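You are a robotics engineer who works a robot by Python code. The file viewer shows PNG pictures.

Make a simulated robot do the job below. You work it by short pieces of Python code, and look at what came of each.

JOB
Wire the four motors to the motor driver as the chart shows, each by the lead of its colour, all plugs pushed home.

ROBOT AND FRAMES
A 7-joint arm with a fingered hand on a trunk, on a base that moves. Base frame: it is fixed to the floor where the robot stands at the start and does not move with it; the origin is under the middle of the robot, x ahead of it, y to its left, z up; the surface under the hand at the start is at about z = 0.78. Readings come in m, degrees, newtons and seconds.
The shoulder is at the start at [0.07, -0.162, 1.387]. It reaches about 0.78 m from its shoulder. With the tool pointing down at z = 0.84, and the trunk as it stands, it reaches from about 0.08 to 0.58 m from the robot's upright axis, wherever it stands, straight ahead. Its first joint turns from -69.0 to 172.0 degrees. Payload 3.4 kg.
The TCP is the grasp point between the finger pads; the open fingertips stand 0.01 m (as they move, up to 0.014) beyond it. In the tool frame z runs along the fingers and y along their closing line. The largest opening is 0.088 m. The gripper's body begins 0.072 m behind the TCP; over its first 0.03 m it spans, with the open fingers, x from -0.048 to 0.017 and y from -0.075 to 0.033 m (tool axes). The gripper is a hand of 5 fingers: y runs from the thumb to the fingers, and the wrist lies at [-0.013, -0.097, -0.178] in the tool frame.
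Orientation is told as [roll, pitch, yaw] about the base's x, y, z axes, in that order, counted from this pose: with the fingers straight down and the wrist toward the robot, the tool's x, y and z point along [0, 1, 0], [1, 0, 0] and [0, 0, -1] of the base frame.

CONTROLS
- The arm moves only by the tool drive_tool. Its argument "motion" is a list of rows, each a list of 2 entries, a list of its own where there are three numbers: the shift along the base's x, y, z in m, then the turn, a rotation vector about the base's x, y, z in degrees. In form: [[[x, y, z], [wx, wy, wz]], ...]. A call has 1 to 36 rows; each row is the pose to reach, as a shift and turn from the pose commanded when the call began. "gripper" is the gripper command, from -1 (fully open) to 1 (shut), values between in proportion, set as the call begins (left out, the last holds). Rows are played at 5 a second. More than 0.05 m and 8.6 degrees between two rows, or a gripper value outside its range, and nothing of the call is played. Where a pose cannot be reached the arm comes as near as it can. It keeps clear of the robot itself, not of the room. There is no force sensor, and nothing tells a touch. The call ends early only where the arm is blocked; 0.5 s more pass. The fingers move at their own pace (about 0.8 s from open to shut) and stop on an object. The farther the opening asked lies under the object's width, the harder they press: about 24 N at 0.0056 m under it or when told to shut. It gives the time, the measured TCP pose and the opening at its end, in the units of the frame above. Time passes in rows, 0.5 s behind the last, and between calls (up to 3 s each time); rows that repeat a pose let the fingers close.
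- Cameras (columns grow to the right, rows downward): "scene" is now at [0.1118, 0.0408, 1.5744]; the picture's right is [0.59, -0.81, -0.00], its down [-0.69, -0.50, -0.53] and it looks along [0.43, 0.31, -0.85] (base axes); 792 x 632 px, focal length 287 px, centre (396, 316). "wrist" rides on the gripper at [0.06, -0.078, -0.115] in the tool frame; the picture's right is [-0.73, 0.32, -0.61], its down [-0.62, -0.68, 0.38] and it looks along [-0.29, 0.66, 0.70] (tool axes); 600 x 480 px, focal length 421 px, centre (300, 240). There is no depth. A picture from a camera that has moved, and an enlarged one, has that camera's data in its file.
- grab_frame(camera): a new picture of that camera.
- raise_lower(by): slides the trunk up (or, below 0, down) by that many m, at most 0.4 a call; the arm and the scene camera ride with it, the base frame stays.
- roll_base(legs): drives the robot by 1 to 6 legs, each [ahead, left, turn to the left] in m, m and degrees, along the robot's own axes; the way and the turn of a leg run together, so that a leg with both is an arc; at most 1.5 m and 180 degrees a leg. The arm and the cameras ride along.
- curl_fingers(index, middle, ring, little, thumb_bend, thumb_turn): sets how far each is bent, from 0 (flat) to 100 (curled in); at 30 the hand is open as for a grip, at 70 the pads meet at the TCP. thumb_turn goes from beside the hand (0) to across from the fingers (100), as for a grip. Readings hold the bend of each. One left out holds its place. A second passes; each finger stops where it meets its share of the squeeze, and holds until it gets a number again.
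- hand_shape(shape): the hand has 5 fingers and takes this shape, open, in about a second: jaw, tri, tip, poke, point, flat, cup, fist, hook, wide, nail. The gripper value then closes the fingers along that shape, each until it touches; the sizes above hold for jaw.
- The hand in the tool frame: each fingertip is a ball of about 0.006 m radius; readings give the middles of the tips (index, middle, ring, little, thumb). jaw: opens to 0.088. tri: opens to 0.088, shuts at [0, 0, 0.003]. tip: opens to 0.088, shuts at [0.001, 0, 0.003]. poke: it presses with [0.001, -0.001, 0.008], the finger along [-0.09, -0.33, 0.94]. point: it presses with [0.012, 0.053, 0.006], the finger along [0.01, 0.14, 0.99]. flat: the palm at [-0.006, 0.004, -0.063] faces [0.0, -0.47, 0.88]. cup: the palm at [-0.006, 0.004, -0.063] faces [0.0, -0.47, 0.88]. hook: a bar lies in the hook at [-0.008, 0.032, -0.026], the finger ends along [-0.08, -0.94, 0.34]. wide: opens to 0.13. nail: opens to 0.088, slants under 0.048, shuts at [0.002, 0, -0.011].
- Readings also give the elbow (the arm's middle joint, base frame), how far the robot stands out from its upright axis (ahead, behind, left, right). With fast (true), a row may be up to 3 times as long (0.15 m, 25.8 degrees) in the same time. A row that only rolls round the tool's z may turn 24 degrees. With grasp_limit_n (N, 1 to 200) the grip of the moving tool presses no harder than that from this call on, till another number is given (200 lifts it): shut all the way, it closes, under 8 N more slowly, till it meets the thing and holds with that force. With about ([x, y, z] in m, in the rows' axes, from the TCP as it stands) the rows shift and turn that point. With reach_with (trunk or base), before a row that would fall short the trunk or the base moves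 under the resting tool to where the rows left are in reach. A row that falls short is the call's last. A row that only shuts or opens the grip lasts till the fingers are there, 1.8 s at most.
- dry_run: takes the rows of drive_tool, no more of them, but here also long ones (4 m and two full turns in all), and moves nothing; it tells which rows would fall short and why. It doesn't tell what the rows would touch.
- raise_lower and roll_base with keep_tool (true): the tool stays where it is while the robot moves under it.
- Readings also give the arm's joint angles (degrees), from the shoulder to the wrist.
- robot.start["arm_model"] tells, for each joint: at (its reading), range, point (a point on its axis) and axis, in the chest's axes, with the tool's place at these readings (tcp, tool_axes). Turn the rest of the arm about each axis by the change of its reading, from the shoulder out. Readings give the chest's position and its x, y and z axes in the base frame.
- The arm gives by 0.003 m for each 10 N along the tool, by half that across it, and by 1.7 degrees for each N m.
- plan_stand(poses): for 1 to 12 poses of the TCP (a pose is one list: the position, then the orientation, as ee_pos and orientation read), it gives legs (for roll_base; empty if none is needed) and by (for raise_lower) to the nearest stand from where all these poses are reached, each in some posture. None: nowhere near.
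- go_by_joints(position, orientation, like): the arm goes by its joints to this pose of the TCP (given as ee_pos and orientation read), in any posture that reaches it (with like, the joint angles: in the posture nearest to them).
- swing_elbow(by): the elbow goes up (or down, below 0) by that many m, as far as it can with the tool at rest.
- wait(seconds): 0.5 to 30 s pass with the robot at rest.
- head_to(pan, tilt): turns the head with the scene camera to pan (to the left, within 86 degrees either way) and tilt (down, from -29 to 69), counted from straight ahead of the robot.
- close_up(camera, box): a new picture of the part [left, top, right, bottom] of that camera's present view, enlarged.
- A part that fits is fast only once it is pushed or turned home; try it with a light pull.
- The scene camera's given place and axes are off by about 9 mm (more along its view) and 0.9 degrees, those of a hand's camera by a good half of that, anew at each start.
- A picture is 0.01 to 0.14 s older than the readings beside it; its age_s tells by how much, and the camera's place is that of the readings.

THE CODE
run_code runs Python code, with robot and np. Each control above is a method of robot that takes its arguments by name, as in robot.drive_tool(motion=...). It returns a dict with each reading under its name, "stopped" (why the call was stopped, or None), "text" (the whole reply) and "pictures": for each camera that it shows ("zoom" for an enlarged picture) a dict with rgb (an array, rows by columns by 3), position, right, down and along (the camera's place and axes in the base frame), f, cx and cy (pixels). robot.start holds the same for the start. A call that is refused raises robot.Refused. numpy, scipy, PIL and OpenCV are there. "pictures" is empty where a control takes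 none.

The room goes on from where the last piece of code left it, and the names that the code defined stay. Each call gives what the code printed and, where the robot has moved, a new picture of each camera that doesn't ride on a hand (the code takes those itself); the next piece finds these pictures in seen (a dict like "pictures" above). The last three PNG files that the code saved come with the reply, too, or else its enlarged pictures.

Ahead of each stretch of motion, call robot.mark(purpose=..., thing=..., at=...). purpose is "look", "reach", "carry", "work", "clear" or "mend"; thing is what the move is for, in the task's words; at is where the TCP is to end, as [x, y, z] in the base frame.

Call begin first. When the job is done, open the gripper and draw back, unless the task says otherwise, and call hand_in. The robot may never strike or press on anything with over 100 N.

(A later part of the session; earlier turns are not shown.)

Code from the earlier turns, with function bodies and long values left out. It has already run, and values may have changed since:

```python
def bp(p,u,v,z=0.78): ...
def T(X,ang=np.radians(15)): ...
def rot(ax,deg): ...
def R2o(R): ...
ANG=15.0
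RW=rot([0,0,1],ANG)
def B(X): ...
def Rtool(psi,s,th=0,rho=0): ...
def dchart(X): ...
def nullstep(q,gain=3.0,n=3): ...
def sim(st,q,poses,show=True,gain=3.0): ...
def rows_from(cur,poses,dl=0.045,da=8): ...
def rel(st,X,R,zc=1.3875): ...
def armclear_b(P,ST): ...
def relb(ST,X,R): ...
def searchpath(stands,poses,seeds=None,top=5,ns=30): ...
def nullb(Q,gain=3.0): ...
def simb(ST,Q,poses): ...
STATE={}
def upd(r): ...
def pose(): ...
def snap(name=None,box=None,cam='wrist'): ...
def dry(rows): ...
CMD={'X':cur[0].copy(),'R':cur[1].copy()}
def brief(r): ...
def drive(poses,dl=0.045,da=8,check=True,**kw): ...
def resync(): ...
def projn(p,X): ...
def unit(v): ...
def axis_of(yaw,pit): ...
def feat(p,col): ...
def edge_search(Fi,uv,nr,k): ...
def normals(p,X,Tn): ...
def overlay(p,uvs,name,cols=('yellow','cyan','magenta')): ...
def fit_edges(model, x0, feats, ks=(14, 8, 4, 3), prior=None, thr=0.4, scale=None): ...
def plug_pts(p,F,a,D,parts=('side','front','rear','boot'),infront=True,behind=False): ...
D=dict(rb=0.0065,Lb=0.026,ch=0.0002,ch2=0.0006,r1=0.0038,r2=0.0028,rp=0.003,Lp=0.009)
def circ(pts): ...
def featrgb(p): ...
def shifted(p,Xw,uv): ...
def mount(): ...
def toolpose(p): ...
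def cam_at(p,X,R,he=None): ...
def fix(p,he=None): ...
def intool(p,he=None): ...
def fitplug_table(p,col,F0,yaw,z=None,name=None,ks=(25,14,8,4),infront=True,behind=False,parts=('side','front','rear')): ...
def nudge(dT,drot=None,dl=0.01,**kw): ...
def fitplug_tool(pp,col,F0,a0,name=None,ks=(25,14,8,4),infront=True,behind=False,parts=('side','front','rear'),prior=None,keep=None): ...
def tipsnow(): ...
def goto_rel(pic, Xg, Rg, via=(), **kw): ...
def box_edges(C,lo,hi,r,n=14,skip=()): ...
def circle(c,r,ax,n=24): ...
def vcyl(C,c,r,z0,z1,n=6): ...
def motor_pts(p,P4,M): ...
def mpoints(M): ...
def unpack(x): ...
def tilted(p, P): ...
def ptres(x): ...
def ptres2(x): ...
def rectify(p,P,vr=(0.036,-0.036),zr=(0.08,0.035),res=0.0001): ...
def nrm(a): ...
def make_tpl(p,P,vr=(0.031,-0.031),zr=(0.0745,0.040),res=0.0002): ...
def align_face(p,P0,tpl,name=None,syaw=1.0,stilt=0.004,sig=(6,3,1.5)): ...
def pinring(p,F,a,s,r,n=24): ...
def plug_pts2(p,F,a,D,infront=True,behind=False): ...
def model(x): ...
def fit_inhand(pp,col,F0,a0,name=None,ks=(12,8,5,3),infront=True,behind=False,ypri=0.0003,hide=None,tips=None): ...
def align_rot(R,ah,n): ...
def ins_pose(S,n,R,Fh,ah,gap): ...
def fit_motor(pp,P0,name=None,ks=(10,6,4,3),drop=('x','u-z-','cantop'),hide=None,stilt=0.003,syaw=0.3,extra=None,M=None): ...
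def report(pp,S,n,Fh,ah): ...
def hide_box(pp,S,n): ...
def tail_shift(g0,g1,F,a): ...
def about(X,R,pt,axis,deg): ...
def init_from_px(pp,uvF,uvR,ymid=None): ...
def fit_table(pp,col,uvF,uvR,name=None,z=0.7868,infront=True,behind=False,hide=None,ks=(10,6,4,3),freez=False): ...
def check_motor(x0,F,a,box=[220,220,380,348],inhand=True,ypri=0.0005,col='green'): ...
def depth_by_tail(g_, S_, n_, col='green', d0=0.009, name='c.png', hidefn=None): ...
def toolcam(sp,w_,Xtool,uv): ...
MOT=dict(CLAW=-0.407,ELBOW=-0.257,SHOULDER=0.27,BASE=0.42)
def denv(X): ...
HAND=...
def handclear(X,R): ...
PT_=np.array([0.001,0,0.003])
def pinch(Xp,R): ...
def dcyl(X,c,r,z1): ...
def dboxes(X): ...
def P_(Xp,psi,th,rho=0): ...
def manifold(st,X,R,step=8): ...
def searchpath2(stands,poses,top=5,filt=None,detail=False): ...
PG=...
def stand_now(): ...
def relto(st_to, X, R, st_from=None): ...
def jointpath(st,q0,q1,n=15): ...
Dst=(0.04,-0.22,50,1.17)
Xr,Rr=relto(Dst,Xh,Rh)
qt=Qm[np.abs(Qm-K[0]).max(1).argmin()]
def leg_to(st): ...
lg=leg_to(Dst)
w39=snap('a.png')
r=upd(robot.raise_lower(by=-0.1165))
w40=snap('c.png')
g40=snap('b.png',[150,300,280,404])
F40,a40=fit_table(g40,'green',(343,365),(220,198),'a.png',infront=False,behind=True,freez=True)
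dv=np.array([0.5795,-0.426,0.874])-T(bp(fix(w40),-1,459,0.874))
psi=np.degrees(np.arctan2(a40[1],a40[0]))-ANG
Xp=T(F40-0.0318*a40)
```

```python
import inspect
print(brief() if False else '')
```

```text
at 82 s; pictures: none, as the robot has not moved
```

```python
w41=snap('w41.png'); s41=snap('s41.png',cam='scene')
print(HAND)
print(MOT, PT_)
print(T(F40),a40, T(a40))
print(pose()[0], T(pose()[0]), STATE['fingertips'])
print([ (np.round(p[0],4)) for p in PG])
```

```text
{'cam': [(array([ 0.0754, -0.0747, -0.1094]), 0.004), (array([ 0.0792, -0.0833, -0.1184]), 0.004), (array([ 0.0642, -0.0869, -0.1025]), 0.004), (array([ 0.068 , -0.0955, -0.1115]), 0.004), (array([ 0.0624, -0.0689, -0.1203]), 0.004), (array([ 0.0662, -0.0774, -0.1293]), 0.004), (array([ 0.0512, -0.0811, -0.1134]), 0.004), (array([ 0.0549, -0.0897, -0.1224]), 0.004)], 'bar': [(array([ 0.0467, -0.0787, -0.1185]), 0.008), (array([ 0.031 , -0.0814, -0.1277]), 0.008)], 'little': [([-0.034, 0.011, -0.034], 0.0065), ([-0.037, 0.02, -0.05], 0.008), ([-0.033, -0.003, -0.043], 0.006), ([-0.024, 0.006, -0.029], 0.007)], 'palm': [([-0.035, 0.012, -0.07], 0.014), ([-0.033, -0.02, -0.09], 0.015), ([0.005, 0.025, -0.06], 0.012), ([-0.02, 0.028, -0.062], 0.012), ([0.002, -0.035, -0.06], 0.018), ([-0.013, -0.055, -0.12], 0.04), ([-0.013, -0.075, -0.15], 0.042)], 'fing': [([0.004, 0.032, -0.028], 0.008), ([0.001, -0.036, -0.02], 0.009)]}
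{'CLAW': -0.407, 'ELBOW': -0.257, 'SHOULDER': 0.27, 'BASE': 0.42} [0.001 0.    0.003]
[ 0.6603 -0.5175  0.7879] [ 0.1556 -0.9878  0.    ] [-0.1053 -0.9944  0.    ]
[ 0.766  -0.304   0.8734] [ 0.6612 -0.4919  0.8734] [[-0.0006, 0.0488, 0.0014], [-0.009, -0.0031, -0.0392], [-0.0207, -0.0066, -0.0468], [-0.032, -0.0071, -0.0522], [-0.0005, -0.05, 0.0004]]
[array([ 0.6643, -0.4896,  0.8731]), array([ 0.6643, -0.4896,  0.7901]), array([ 0.6641, -0.4707,  0.9331]), array([ 0.6305, -0.2004,  0.9431]), array([ 0.4807, -0.0805,  0.873 ]), array([0.4907, 0.0252, 0.828 ]), array([0.5157, 0.0252, 0.828 ]), array([ 0.4905, -0.0006,  0.8931]), array([ 0.6801, -0.1404,  0.8931]), array([ 0.706 , -0.1375,  0.7901]), array([ 0.6802, -0.1304,  0.9031]), array([ 0.4905, -0.0405,  0.8831]), array([ 0.5155, -0.0215,  0.8281]), array([ 0.4904, -0.0406,  0.8931]), array([ 0.7901, -0.2803,  0.8831]), array([ 0.818 , -0.2904,  0.7901]), array([ 0.7501, -0.2503,  0.9131]), array([ 0.5004, -0.0308,  0.903 ]), array([0.4904, 0.0719, 0.828 ]), array([0.5154, 0.0719, 0.828 ])]
at 82 s; pictures: w41.png, s41.png
```

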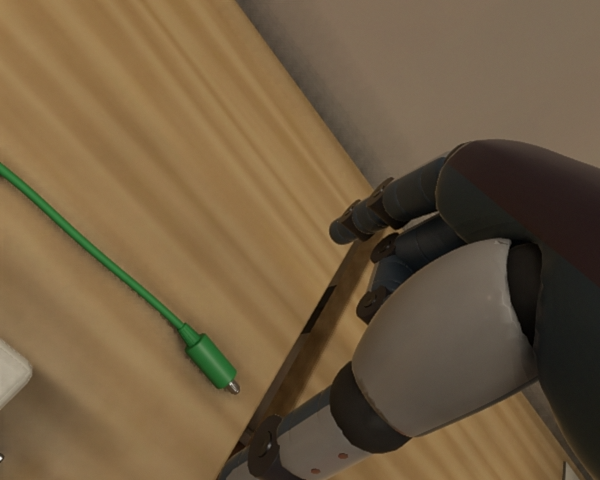

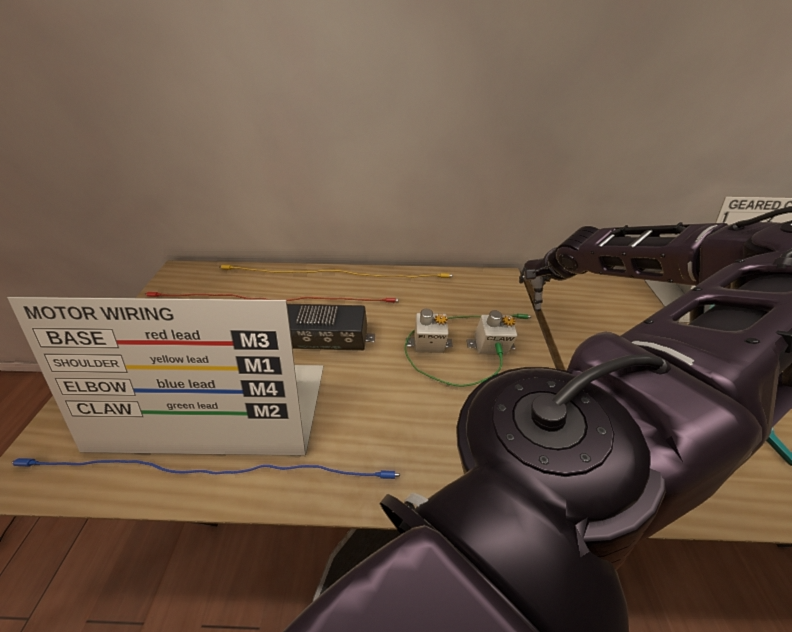

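```python
Xp=np.array([0.6636,-0.4859,0.7868])
for th in [3,6,10]:
  for rho in [0,-5,-10,-15]:
    for dy in [0,5]:
        X,R=P_(Xp,-96+dy,th,rho)
        print(th,rho,dy,X.round(4),handclear(X,R), R2o(RW@R).round(1))
print(R2o(pose()[1]))
```

```text
3 0 0 [ 0.6635 -0.4867  0.7898] {'cam': -2, 'bar': 19, 'little': 33, 'palm': 25, 'fing': 21} [-3.  0.  9.]
3 0 5 [ 0.6636 -0.4867  0.7898] {'cam': 3, 'bar': 24, 'little': 33, 'palm': 28, 'fing': 21} [-3.  0. 14.]
3 -5 0 [ 0.6638 -0.4868  0.7898] {'cam': 7, 'bar': 28, 'little': 32, 'palm': 29, 'fing': 24} [-3.  5.  9.]
3 -5 5 [ 0.6639 -0.4867  0.7898] {'cam': 9, 'bar': 30, 'little': 32, 'palm': 31, 'fing': 24} [-3.  5. 14.]
3 -10 0 [ 0.664  -0.4868  0.7898] {'cam': 17, 'bar': 37, 'little': 32, 'palm': 33, 'fing': 24} [-3. 10.  9.]
3 -10 5 [ 0.6641 -0.4868  0.7898] {'cam': 17, 'bar': 38, 'little': 32, 'palm': 35, 'fing': 24} [-3. 10. 14.]
3 -15 0 [ 0.6643 -0.4868  0.7897] {'cam': 28, 'bar': 47, 'little': 30, 'palm': 38, 'fing': 20} [-3. 15.  9.]
3 -15 5 [ 0.6644 -0.4868  0.7897] {'cam': 26, 'bar': 46, 'little': 30, 'palm': 39, 'fing': 20} [-3. 15. 14.]
6 0 0 [ 0.6635 -0.4866  0.7899] {'cam': -4, 'bar': 13, 'little': 34, 'palm': 23, 'fing': 21} [-6.  0.  9.]
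6 0 5 [ 0.6636 -0.4866  0.7899] {'cam': -1, 'bar': 17, 'little': 34, 'palm': 25, 'fing': 21} [-6.  0. 14.]
6 -5 0 [ 0.6638 -0.4866  0.7899] {'cam': 2, 'bar': 22, 'little': 34, 'palm': 27, 'fing': 24} [-6.  5.  9.]
6 -5 5 [ 0.6639 -0.4866  0.7899] {'cam': 3, 'bar': 24, 'little': 34, 'palm': 28, 'fing': 24} [-6.  5. 14.]
6 -10 0 [ 0.6641 -0.4866  0.7898] {'cam': 13, 'bar': 32, 'little': 33, 'palm': 31, 'fing': 23} [-6. 10.  9.]
6 -10 5 [ 0.6641 -0.4866  0.7898] {'cam': 11, 'bar': 32, 'little': 33, 'palm': 32, 'fing': 23} [-6. 10. 14.]
6 -15 0 [ 0.6643 -0.4867  0.7898] {'cam': 23, 'bar': 43, 'little': 32, 'palm': 36, 'fing': 20} [-6. 15.  9.]
6 -15 5 [ 0.6644 -0.4866  0.7898] {'cam': 20, 'bar': 41, 'little': 32, 'palm': 37, 'fing': 20} [-6. 15. 14.]
10 0 0 [ 0.6636 -0.4864  0.7899] {'cam': -4, 'bar': 6, 'little': 36, 'palm': 19, 'fing': 20} [-10.   0.   9.]
10 0 5 [ 0.6636 -0.4864  0.7899] {'cam': -4, 'bar': 8, 'little': 36, 'palm': 21, 'fing': 20} [-10.   0.  14.]
10 -5 0 [ 0.6638 -0.4864  0.7899] {'cam': -3, 'bar': 16, 'little': 35, 'palm': 24, 'fing': 24} [-10.   5.   9.]
10 -5 5 [ 0.6639 -0.4864  0.7899] {'cam': -4, 'bar': 16, 'little': 35, 'palm': 25, 'fing': 24} [-10.   5.  14.]
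10 -10 0 [ 0.6641 -0.4864  0.7899] {'cam': 7, 'bar': 26, 'little': 34, 'palm': 29, 'fing': 23} [-10.  10.   9.]
10 -10 5 [ 0.6641 -0.4864  0.7899] {'cam': 4, 'bar': 25, 'little': 34, 'palm': 29, 'fing': 23} [-10.  10.  14.]
10 -15 0 [ 0.6644 -0.4864  0.7898] {'cam': 18, 'bar': 37, 'little': 33, 'palm': 34, 'fing': 20} [-10.  15.   9.]
10 -15 5 [ 0.6644 -0.4864  0.7898] {'cam': 14, 'bar': 34, 'little': 33, 'palm': 34, 'fing': 20} [-10.  15.  14.]
[-5.9  5.1 20.8]
at 82 s; pictures: none, as the robot has not moved
```

```python
X,R=P_(Xp,-96,9,-11); print(X,handclear(X,R))
Xg,Rg=B(X),RW@R
robot.mark(purpose='reach',thing='green lead, right plug',at=[float(x) for x in Xg])
r=drive([(Xg+[0,0,0.025],Rg)],dl=0.02,da=4,gripper=1-2*0.02/0.088)
w42=snap('w42.png')
print(STATE['fingertips'])
```

```text
[ 0.6641 -0.4865  0.7899] {'cam': 11, 'bar': 30, 'little': 34, 'palm': 30, 'fing': 22}
t 83.6 stopped None tcp(T) [ 0.6632 -0.4864  0.8126] ori [-9.1, 11.0, 8.7] w 0.0221 q [69.4, 104.9, -113.6, 83.7, 66.5, -33.0, 53.3]
   elbow(T) [ 0.4091 -0.5128  1.1753] base [0.0981, -0.2015, 64.7] chest z 1.1704 bend [61.0, 93.0, 95.0, 96.0, 58.0, 100.0]
[[0.0003, 0.0153, 0.0035], [-0.0073, -0.0027, -0.0402], [-0.0207, -0.0066, -0.0468], [-0.032, -0.0071, -0.0522], [-0.0002, -0.0193, 0.0033]]
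at 84 s; pictures: scene, w42.png
```

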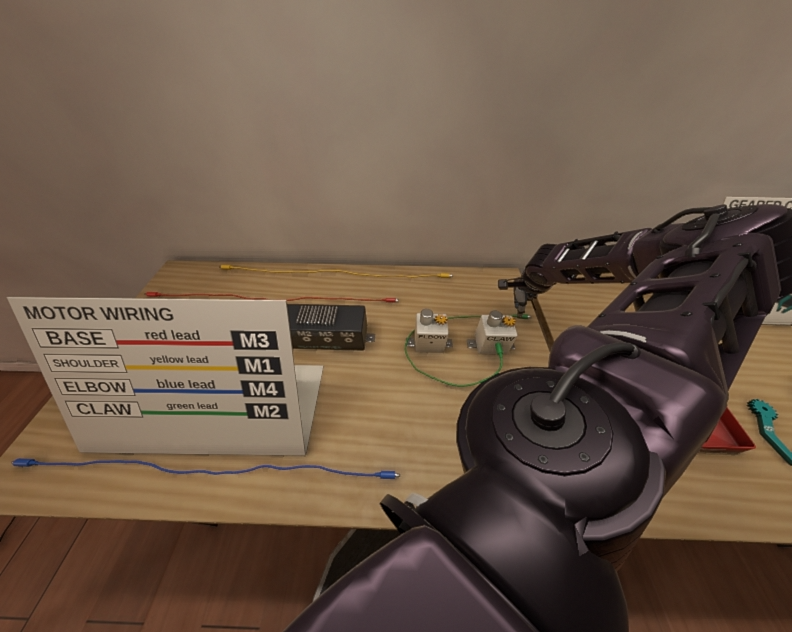

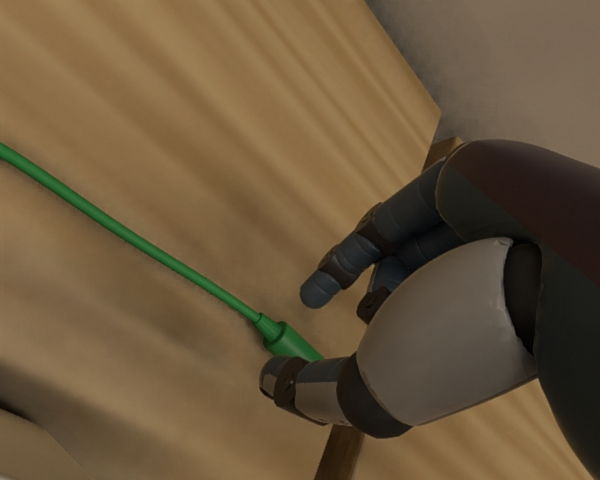

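```python
print(D)
g42=snap('g42.png',box=[220,260,380,420])
p=fix(g42)
X,Tn,lab=plug_pts2(p,F40,a40,D,True,True)
print(set(lab))
Xt,Rt=toolpose(g42)
tp=np.array(g42['tips'])
overlay(p,[projn(p,X),projn(p,np.array([Xt+Rt@t for t in tp]))],'o42.png')
```

```text
{'rb': np.float64(0.00649344283444314), 'Lb': np.float64(0.02599995349549254), 'ch': 0.0002, 'ch2': 0.0006, 'r1': np.float64(0.0035882346269955363), 'r2': np.float64(0.002968959138315894), 'rp': np.float64(0.002795235988942228), 'Lp': 0.0088, 'rf': np.float64(0.005971520240487353), 'sn': np.float64(-0.000224474526883275), 'rt': np.float64(0.0017001934019761356)}
{np.str_('rear0'), np.str_('near'), np.str_('side-'), np.str_('rear-'), np.str_('boot+'), np.str_('pin-'), np.str_('pin+'), np.str_('side+'), np.str_('pinbase'), np.str_('boot-'), np.str_('tip'), np.str_('rear+'), np.str_('far')}
at 84 s; pictures: g42.png, o42.png
```

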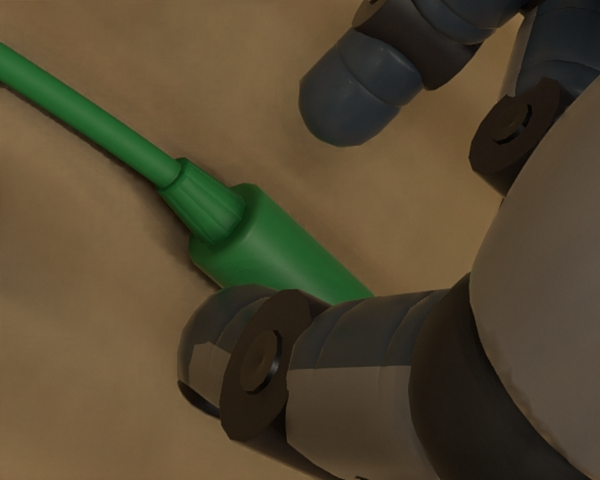

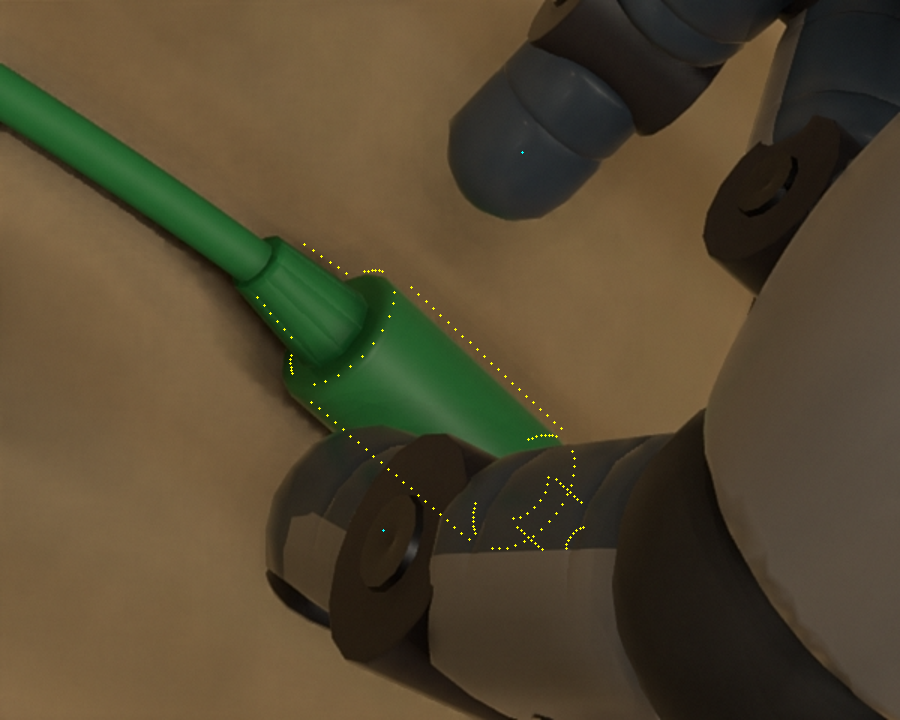

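```python
def fit_tail(pp,F0,a0,name=None,z=0.7868,hide=None,ks=(12,8,5,3),zs=0.0002,yawpri=None):
    p=fix(pp) if pp.get('cam')=='wrist' else pp
    yw=np.arctan2(a0[1],a0[0]); x0=[F0[0],F0[1],F0[2],yw]
    X,Tn,lab=plug_pts2(p,np.array(F0),a0,D,False,True); uv=projn(p,X)
    m=np.ones(len(X),bool) if hide is None else ~hide(lab,uv)
    def model(x):
        X,Tn,lab=plug_pts2(p,x[:3],axis_of(x[3],0),D,False,True); return [(p,X[m],Tn[m])]
    pri=lambda x:np.array([(x[2]-z)/zs,(x[3]-yw)/np.radians(yawpri or 100)])
    x,obs,s=fit_edges(model,x0,[featrgb(p)],ks=ks,prior=pri,thr=0.25)
    if name: overlay(p,[projn(p,model(x)[0][1]),obs[0][0][obs[0][2]]],name)
    print('F(T)',T(x[:3]),'psi',(np.degrees(x[3])-15).round(1),'med',np.median(abs(s.fun)).round(2))
    return x[:3],axis_of(x[3],0)
F42,a42=fit_tail(g42,[F40[0],F40[1],0.7868],a40,'o42.png',hide=lambda lab,uv:uv[:,1]>280)
Xp=T(F42-0.0315*a42); print(Xp)
print(T(toolpose(g42)[0]),T(CMD['X']))
```

```text
F(T) [ 0.6597 -0.5176  0.7868] psi -96.4 med 0.32
[ 0.6632 -0.4862  0.7868]
[ 0.6636 -0.4868  0.8126] [ 0.6641 -0.4865  0.8149]
at 84 s; pictures: o42.png
```

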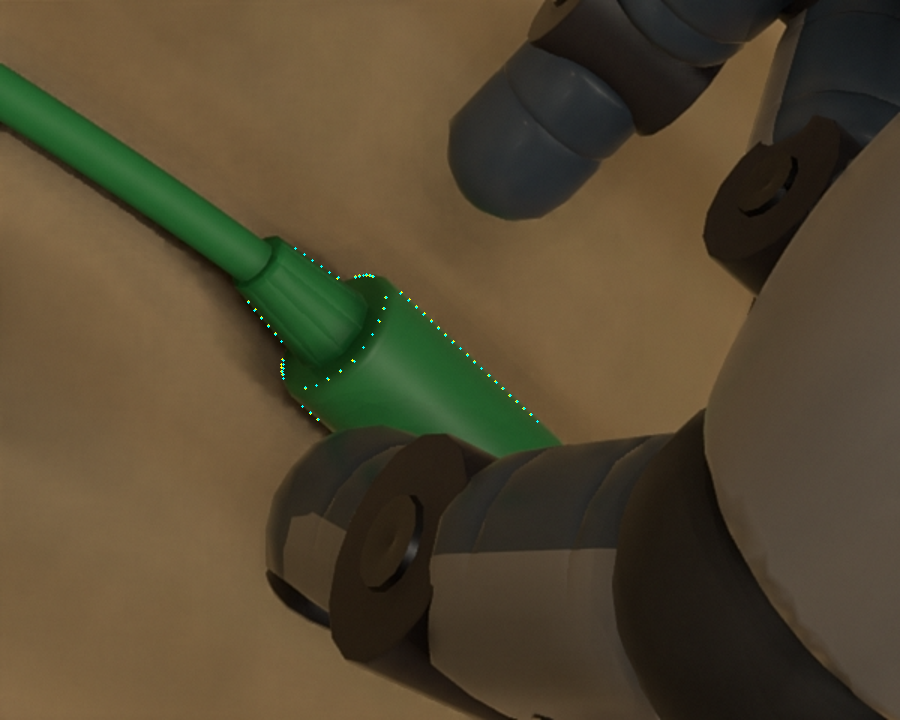

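```python
X,R=P_([Xp[0],Xp[1],0.7880],-96.4,9,-10.5); X=X+R@np.array([0.0007,0.0012,0])
print(X,handclear(X,R))
Xg,Rg=B(X),RW@R
r=goto_rel(g42,Xg,Rg,dl=0.012,gripper=1-2*0.013/0.088)
g43=snap('g43.png',box=[220,240,380,400])
print(STATE['fingertips'])
Xt,Rt=toolpose(g43); print([T(Xt+Rt@np.array(t)).round(4) for t in (g43['tips'][0],g43['tips'][4])])
```

```text
[ 0.6649 -0.4863  0.7907] {'cam': 11, 'bar': 30, 'little': 35, 'palm': 30, 'fing': 23}
t 84.5 stopped None tcp(T) [ 0.6661 -0.4862  0.7917] ori [-8.8, 10.5, 8.7] w 0.0156 q [68.5, 101.4, -118.0, 80.7, 64.8, -28.0, 58.0]
   elbow(T) [ 0.4199 -0.5035  1.1704] base [0.0981, -0.2015, 64.7] chest z 1.1704 bend [70.0, 94.0, 96.0, 97.0, 63.0, 100.0]
[[0.0006, 0.0077, 0.0015], [-0.0069, -0.004, -0.0413], [-0.0208, -0.0061, -0.0483], [-0.0317, -0.0065, -0.0529], [0.0002, -0.0104, 0.0016]]
[array([ 0.6731, -0.4868,  0.7895]), array([ 0.6553, -0.4852,  0.7928])]
at 85 s; pictures: scene, g43.png
```

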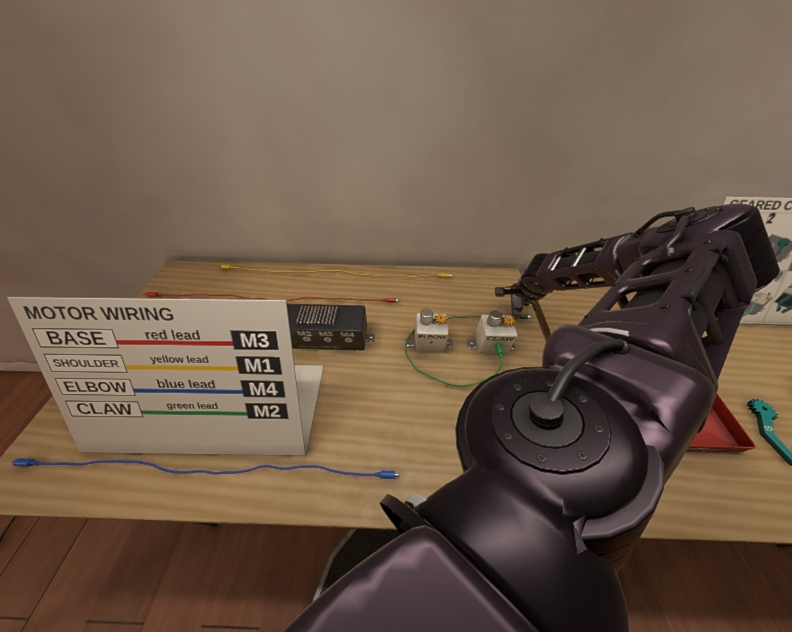

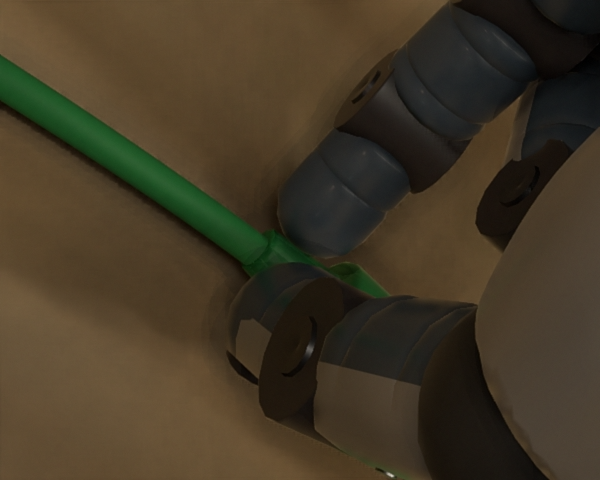

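```python
print(r['text'])
p=fix(g43)
X,Tn,lab=plug_pts2(p,F42,a42,D,False,True)
tp=np.array(g43['tips'])
circ=[]
for t in (tp[0],tp[4]):
    c=Xt+Rt@t; d=unit(c-p['position']); e1=unit(np.cross(d,[0,0,1])); e2=np.cross(d,e1)
    circ+= [c+0.006*(np.cos(a)*e1+np.sin(a)*e2) for a in np.linspace(0,6.28,40)]
overlay(p,[projn(p,X),projn(p,np.array(circ))],'o43.png')
s43=snap('s43.png',box=[470,270,570,350],cam='scene')
```

```text
time_s: 84.5
ee_pos: [0.7692, -0.2972, 0.7917]
orientation: [-8.8, 10.5, 8.7]
gripper_width: 0.0156
shape: tip
bend: [70.0, 94.0, 96.0, 97.0, 63.0, 100.0]
fingertips: [[0.0006, 0.0077, 0.0015], [-0.0069, -0.004, -0.0413], [-0.0208, -0.0061, -0.0483], [-0.0317, -0.0065, -0.0529], [0.0002, -0.0104, 0.0016]]
joint angles: [68.5, 101.4, -118.0, 80.7, 64.8, -28.0, 58.0]
elbow: [0.5359, -0.3777, 1.1704]
joints allow a turn about the tool's z of: [100.0, 0.0]
trunk travel left (down, up): [-0.656, 0.284]
robot x, y, heading: [0.0981, -0.2015, 64.7]
stands out: [0.261, 0.261, 0.261, 0.696]
chest position: [0.102, -0.2056, 1.1704]
chest axes: [[0.4259, 0.9048, 0.0004], [-0.9048, 0.4259, 0.0029], [0.0024, -0.0016, 1.0]]
head pan, tilt: [-48.0, 50.1]
at 86 s; pictures: o43.png, s43.png
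```

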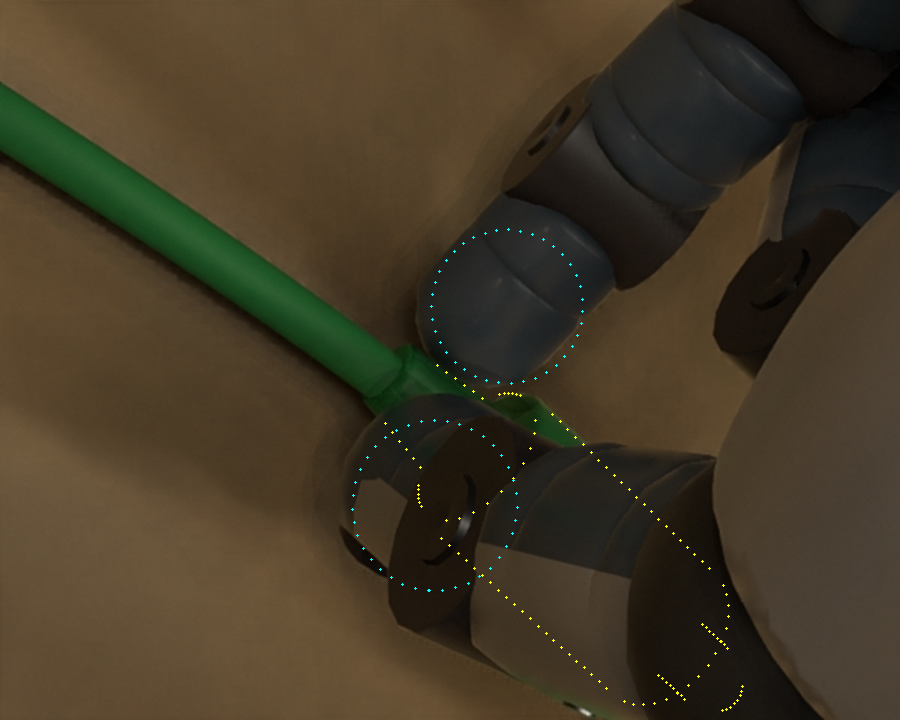

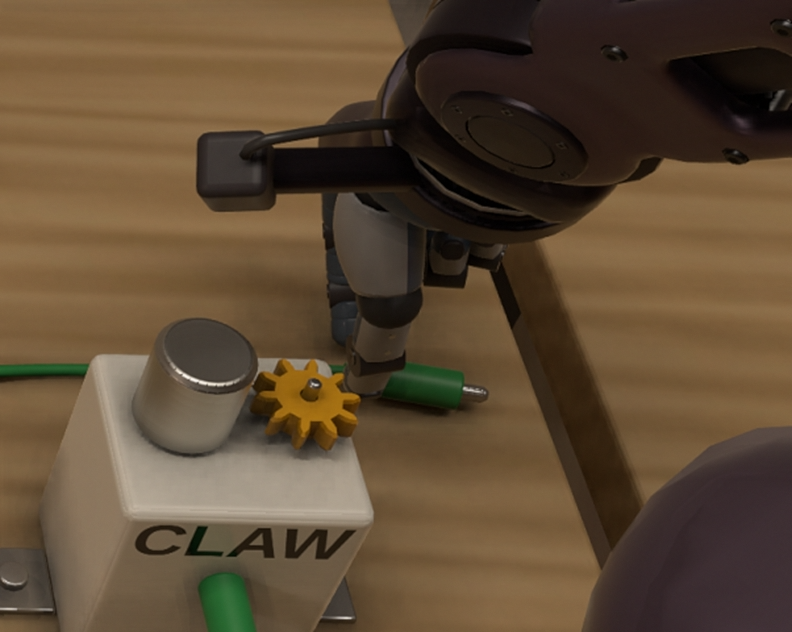

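```python
rr=robot.close_up(camera='wrist',box=[220,240,380,400]); print({k:v for k,v in rr.items() if k!='pictures'})
g44=snap('g44.png',box=[220,240,380,400])
```

```text
{'stopped': None, 'text': '3.00 times; it has an f, cx and cy of its own', '3.00 times; it has an f, cx and cy of its own': ''}
at 86 s; pictures: g44.png
```

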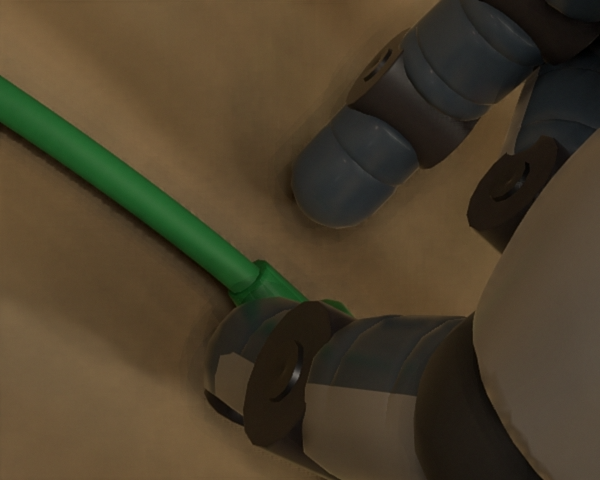

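```python
r=upd(robot.wait(seconds=0.5)); brief(r); print(STATE['fingertips'])
g45=snap('g45.png',box=[220,240,380,400]); p=fix(g45)
Xt,Rt=toolpose(g45); tp=np.array(g45['tips']); print(T(Xt),T(CMD['X']),[T(Xt+Rt@t).round(4) for t in (tp[0],tp[4])])
def ballpts(p,c,r=0.006):
    d=unit(c-p['position']); e1=unit(np.cross(d,[0,0,1])); e2=np.cross(d,e1)
    return [c+r*(np.cos(a)*e1+np.sin(a)*e2) for a in np.linspace(0,6.28,40)]
X,Tn,lab=plug_pts2(p,F42,a42,D,False,True)
overlay(p,[projn(p,X),projn(p,np.array(ballpts(p,Xt+Rt@tp[0])+ballpts(p,Xt+Rt@tp[4])))],'o45.png')
```

```text
t 86.1 stopped None tcp(T) [ 0.6651 -0.4858  0.7929] ori [-8.7, 10.5, 8.8] w 0.0141 q [68.6, 101.6, -117.8, 80.8, 64.7, -28.2, 57.9]
   elbow(T) [ 0.4199 -0.5035  1.1704] base [0.0981, -0.2015, 64.7] chest z 1.1704 bend [64.0, 93.0, 95.0, 97.0, 63.0, 100.0]
[[0.0002, 0.0123, 0.0028], [-0.007, -0.0037, -0.0407], [-0.0203, -0.0059, -0.0472], [-0.031, -0.0071, -0.0524], [-0.0002, -0.0132, 0.002]]
[ 0.6655 -0.4857  0.7928] [ 0.6655 -0.486   0.793 ] [array([ 0.677 , -0.4872,  0.7878]), array([ 0.6522, -0.4848,  0.7933])]
at 86 s; pictures: scene, g45.png, o45.png
```

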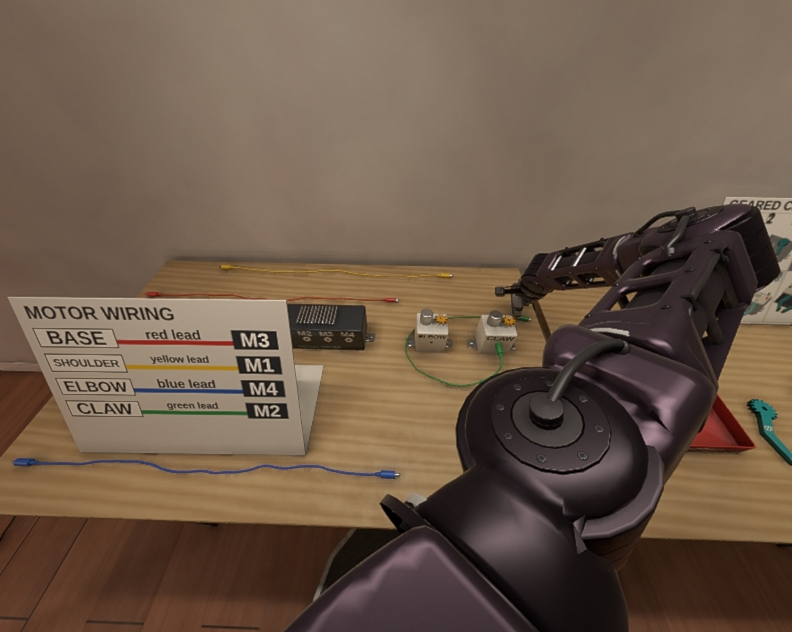

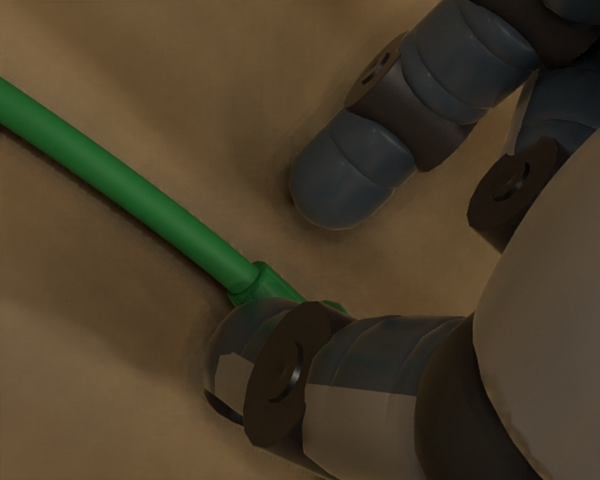

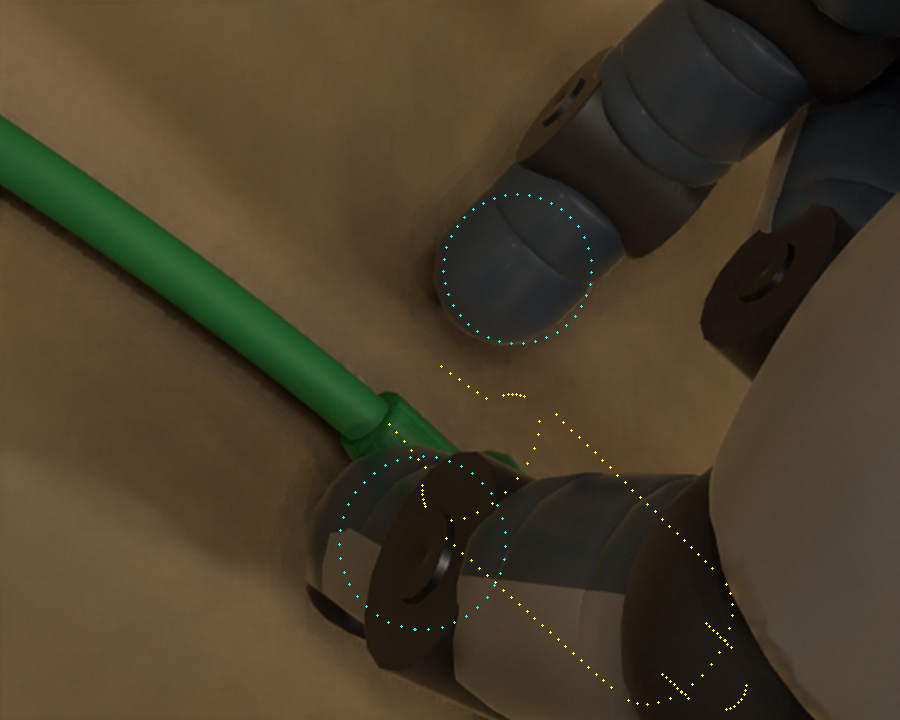

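```python
pb=fix(g42)
print('before',T(bp(pb,171,174,0.7868)), T(F42-0.0365*a42))
print('now',T(bp(p,247,283,0.7868)))
s45=snap('s45.png',box=[500,295,550,335],cam='scene')
for th,rho in [(9,-10.5),(8,-8.5),(7,-8),(6,-7)]:
    X,R=P_([0.6595,-0.4862,0.7875],-96.4,th,rho); print(th,rho,X,handclear(X,R))
```

```text
before [ 0.6637 -0.4817  0.7868] [ 0.6638 -0.4813  0.7868]
now [ 0.6594 -0.4809  0.7868]
9 -10.5 [ 0.66   -0.4868  0.7906] {'cam': 7, 'bar': 27, 'little': 34, 'palm': 27, 'fing': 23}
8 -8.5 [ 0.6599 -0.4868  0.7906] {'cam': 5, 'bar': 24, 'little': 34, 'palm': 26, 'fing': 25}
7 -8 [ 0.6599 -0.4869  0.7906] {'cam': 5, 'bar': 25, 'little': 34, 'palm': 26, 'fing': 25}
6 -7 [ 0.6598 -0.4869  0.7906] {'cam': 5, 'bar': 25, 'little': 34, 'palm': 26, 'fing': 26}
at 86 s; pictures: s45.png
```

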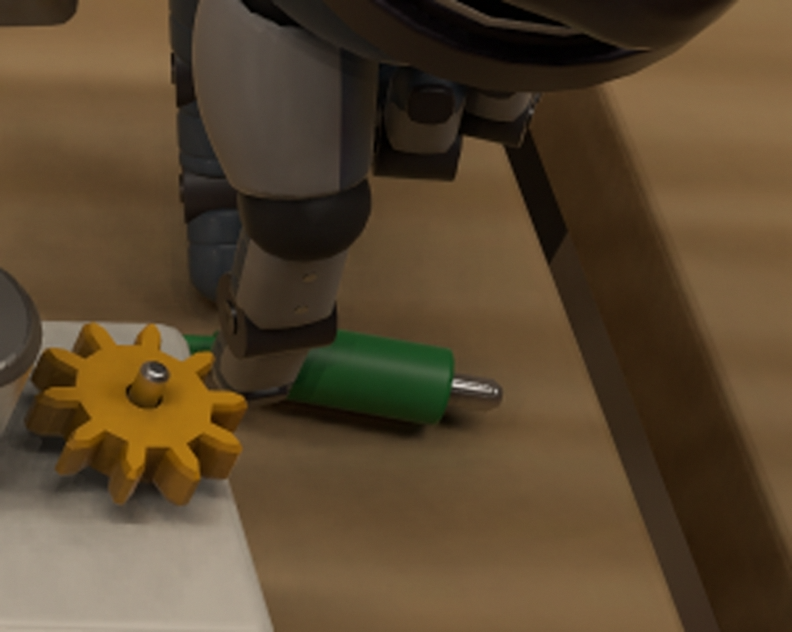

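```python
r=nudge([-0.0042,-0.0004,-0.0028],dl=0.01)
g46=snap('g46.png',box=[220,240,380,400]); p=fix(g46)
Xt,Rt=toolpose(g46); tp=np.array(g46['tips']); print(T(Xt),T(CMD['X']),[T(Xt+Rt@t).round(4) for t in (tp[0],tp[4])])
```

```text
t 86.7 stopped None tcp(T) [ 0.663  -0.4859  0.793 ] ori [-8.5, 10.0, 8.8] w 0.0143 q [68.6, 101.9, -118.1, 81.6, 63.0, -27.9, 59.7]
   elbow(T) [ 0.4188 -0.5065  1.1731] base [0.0982, -0.2015, 64.7] chest z 1.1707 bend [62.0, 93.0, 95.0, 97.0, 63.0, 100.0]
[ 0.6634 -0.4853  0.7933] [ 0.6613 -0.4864  0.7902] [array([ 0.677 , -0.4871,  0.7869]), array([ 0.6501, -0.4844,  0.7937])]
at 87 s; pictures: scene, g46.png
```

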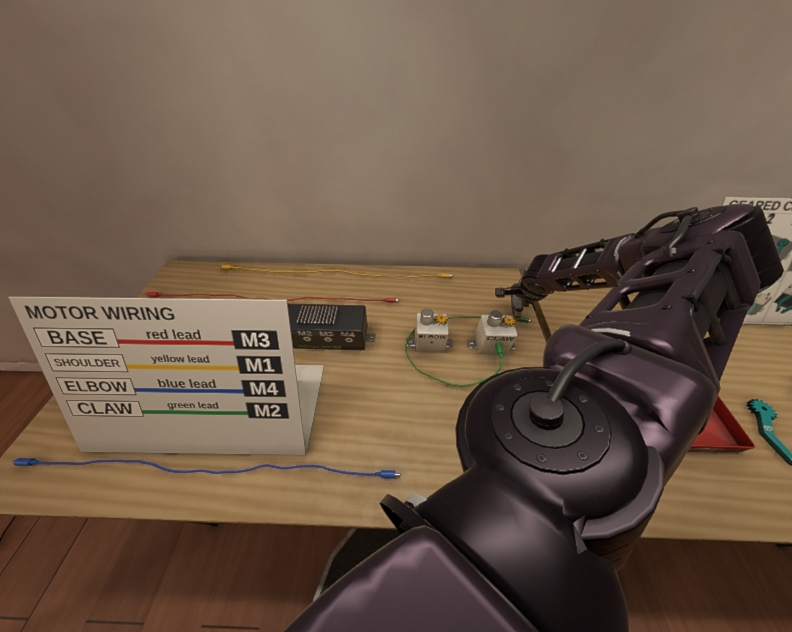

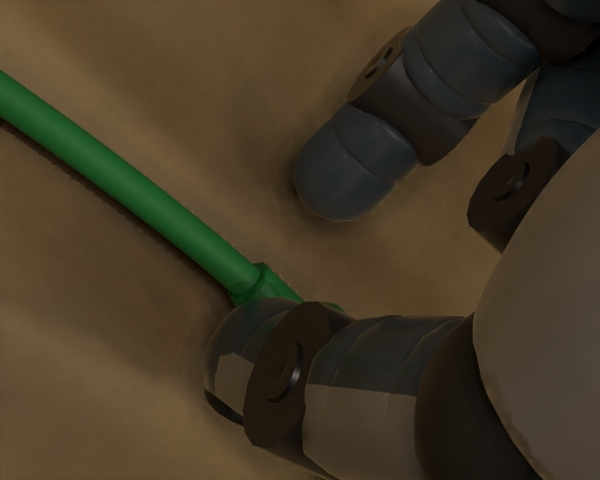

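```python
for u in [0.662,0.668,0.674,0.680]:
    print(u,[(th,rho,handclear(*P_([u,-0.4858,0.7875],-96.4,th,rho))['cam']) for th in (4,8) for rho in (0,-2,-4,-6)])
X,R=P_([0.662,-0.4858,0.7875],-96.4,8,-4); print([ (X+R@p_).round(3) for p_,r_ in HAND['cam']])
```

```text
0.662 [(4, 0, -4), (4, -2, 0), (4, -4, 3), (4, -6, 7), (8, 0, -4), (8, -2, -4), (8, -4, -3), (8, -6, 1)]
0.668 [(4, 0, -2), (4, -2, 2), (4, -4, 6), (4, -6, 10), (8, 0, -4), (8, -2, -2), (8, -4, 1), (8, -6, 5)]
0.674 [(4, 0, 3), (4, -2, 6), (4, -4, 10), (4, -6, 15), (8, 0, 0), (8, -2, 3), (8, -4, 6), (8, -6, 10)]
0.68 [(4, 0, 5), (4, -2, 10), (4, -4, 14), (4, -6, 19), (8, 0, 0), (8, -2, 4), (8, -4, 9), (8, -6, 14)]
[array([ 0.605, -0.389,  0.893]), array([ 0.598, -0.384,  0.902]), array([ 0.591, -0.4  ,  0.889]), array([ 0.584, -0.394,  0.898]), array([ 0.61 , -0.402,  0.906]), array([ 0.603, -0.396,  0.915]), array([ 0.596, -0.412,  0.901]), array([ 0.589, -0.406,  0.91 ])]
at 87 s; pictures: none, as the robot has not moved
```

```python
X,R=P_([0.669,-0.4858,0.7885],-96.4,6,-4.5); print(X,handclear(X,R))
r=drive([(B(X+[-0.002,0,0.0022]),RW@R),(B(X),RW@R)],dl=0.01,da=4,check=False)
g47=snap('g47.png',box=[220,240,380,400]); p=fix(g47)
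Xt,Rt=toolpose(g47); tp=np.array(g47['tips']); print(T(Xt),T(CMD['X']),[T(Xt+Rt@t).round(4) for t in (tp[0],tp[4])])
s47=snap('s47.png',box=[490,275,560,335],cam='scene')
```

```text
[ 0.6692 -0.4865  0.7916] {'cam': 6, 'bar': 25, 'little': 35, 'palm': 30, 'fing': 25}
t 87.7 stopped None tcp(T) [ 0.6701 -0.4872  0.7916] ori [-6.0, 4.5, 8.6] w 0.0143 q [72.0, 103.5, -122.9, 83.4, 47.9, -23.5, 75.2]
   elbow(T) [ 0.4088 -0.5107  1.1706] base [0.0981, -0.2015, 64.7] chest z 1.17 bend [64.0, 93.0, 95.0, 97.0, 63.0, 100.0]
[ 0.6692 -0.4871  0.7915] [ 0.6692 -0.4865  0.7916] [array([ 0.6809, -0.4889,  0.7872]), array([ 0.656 , -0.486 ,  0.7905])]
at 88 s; pictures: scene, g47.png, s47.png
```

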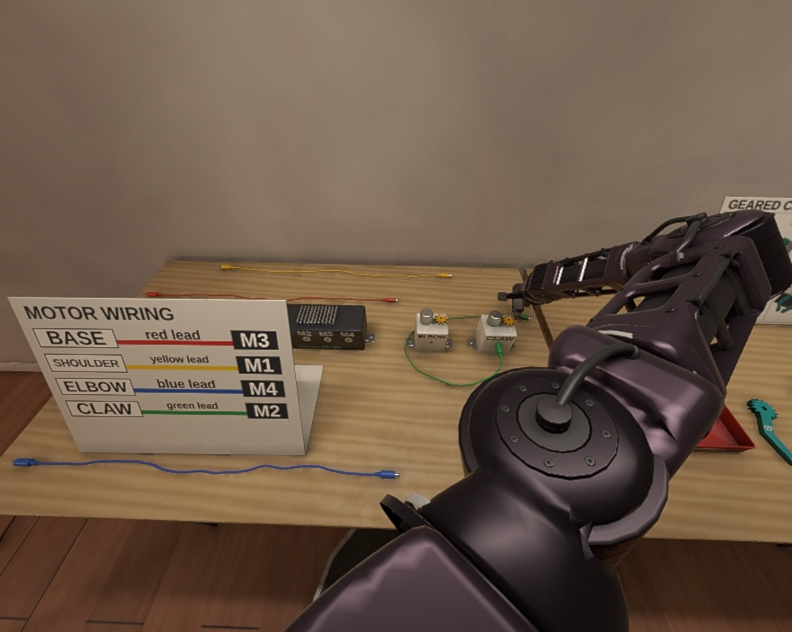

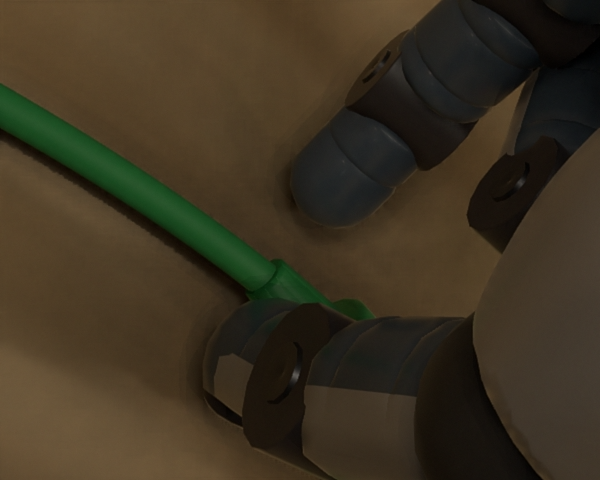

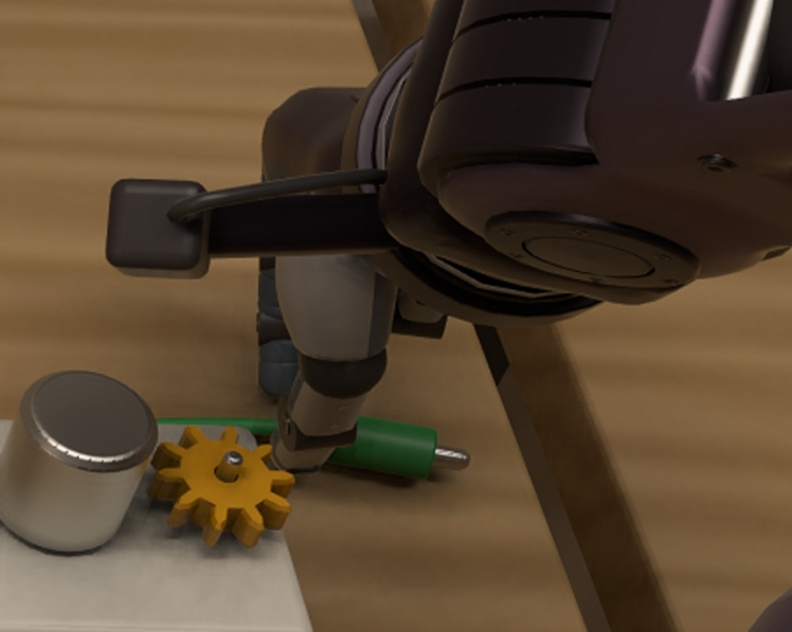

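```python
e=T(bp(p,263,281,0.7875)); print('boot end',e,'pinch',T(Xt+Rt@PT_))
# projected camera housing / can in the scene picture
pts=np.array([Xt+Rt@q_ for q_,r_ in HAND['cam']]+[Xt+Rt@tp[0],Xt+Rt@tp[4]]+[B([0.5795+0.014*np.cos(a),-0.393+0.014*np.sin(a),0.888]) for a in np.linspace(0,6.28,24)])
overlay(s47,[projn(s47,pts)],'o47.png')
```

```text
boot end [ 0.664  -0.4823  0.7875] pinch [ 0.6691 -0.4864  0.7884]
at 88 s; pictures: o47.png
```

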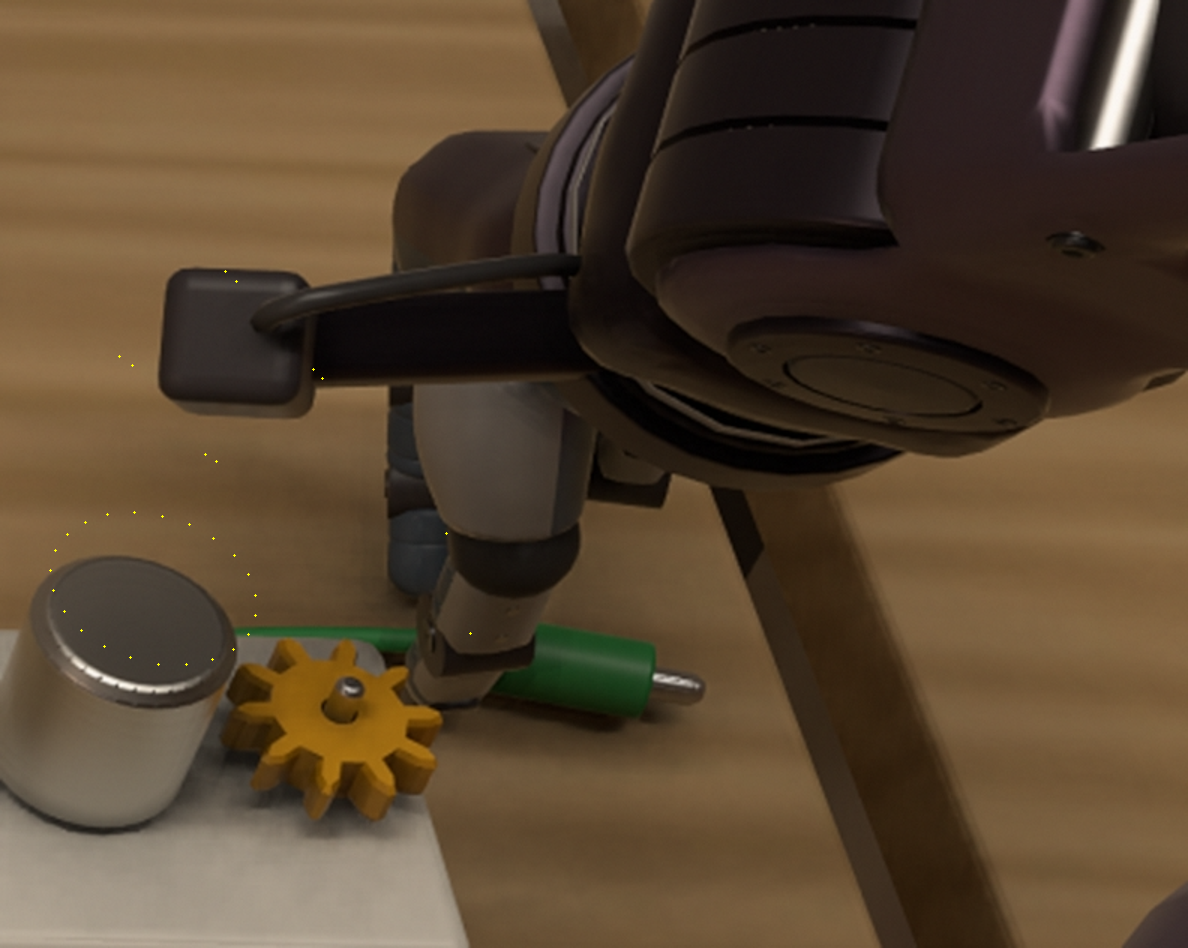

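```python
dz=[0,0,-0.0007]
r=upd(robot.drive_tool(motion=[[dz,[0,0,0]]]*5,gripper=1,grasp_limit_n=5)); brief(r); CMD['X']=CMD['X']+np.array(dz)
g48=snap('g48.png',box=[220,240,380,400]); p=fix(g48); print(STATE['fingertips'])
Xt,Rt=toolpose(g48); tp=np.array(g48['tips']); print(T(Xt),T(CMD['X']),[T(Xt+Rt@t).round(4) for t in (tp[0],tp[4])])
s48=snap('s48.png',box=[500,295,550,335],cam='scene')
```

```text
t 89.6 stopped None tcp(T) [ 0.6677 -0.4856  0.791 ] ori [-5.9, 4.4, 8.6] w 0.0 q [72.1, 103.3, -123.0, 83.2, 48.0, -23.3, 75.3]
   elbow(T) [ 0.4101 -0.5097  1.1718] base [0.0981, -0.2015, 64.7] chest z 1.1699 bend [70.0, 99.0, 100.0, 100.0, 70.0, 100.0]
[[0.0018, 0.0023, 0.0027], [-0.007, -0.0031, -0.0477], [-0.0205, -0.0062, -0.052], [-0.0306, -0.0061, -0.057], [0.0003, -0.0084, 0.0029]]
[ 0.6683 -0.4856  0.7909] [ 0.6692 -0.4865  0.7909] [array([ 0.6705, -0.4843,  0.7879]), array([ 0.6597, -0.4846,  0.7887])]
at 90 s; pictures: scene, g48.png, s48.png
```

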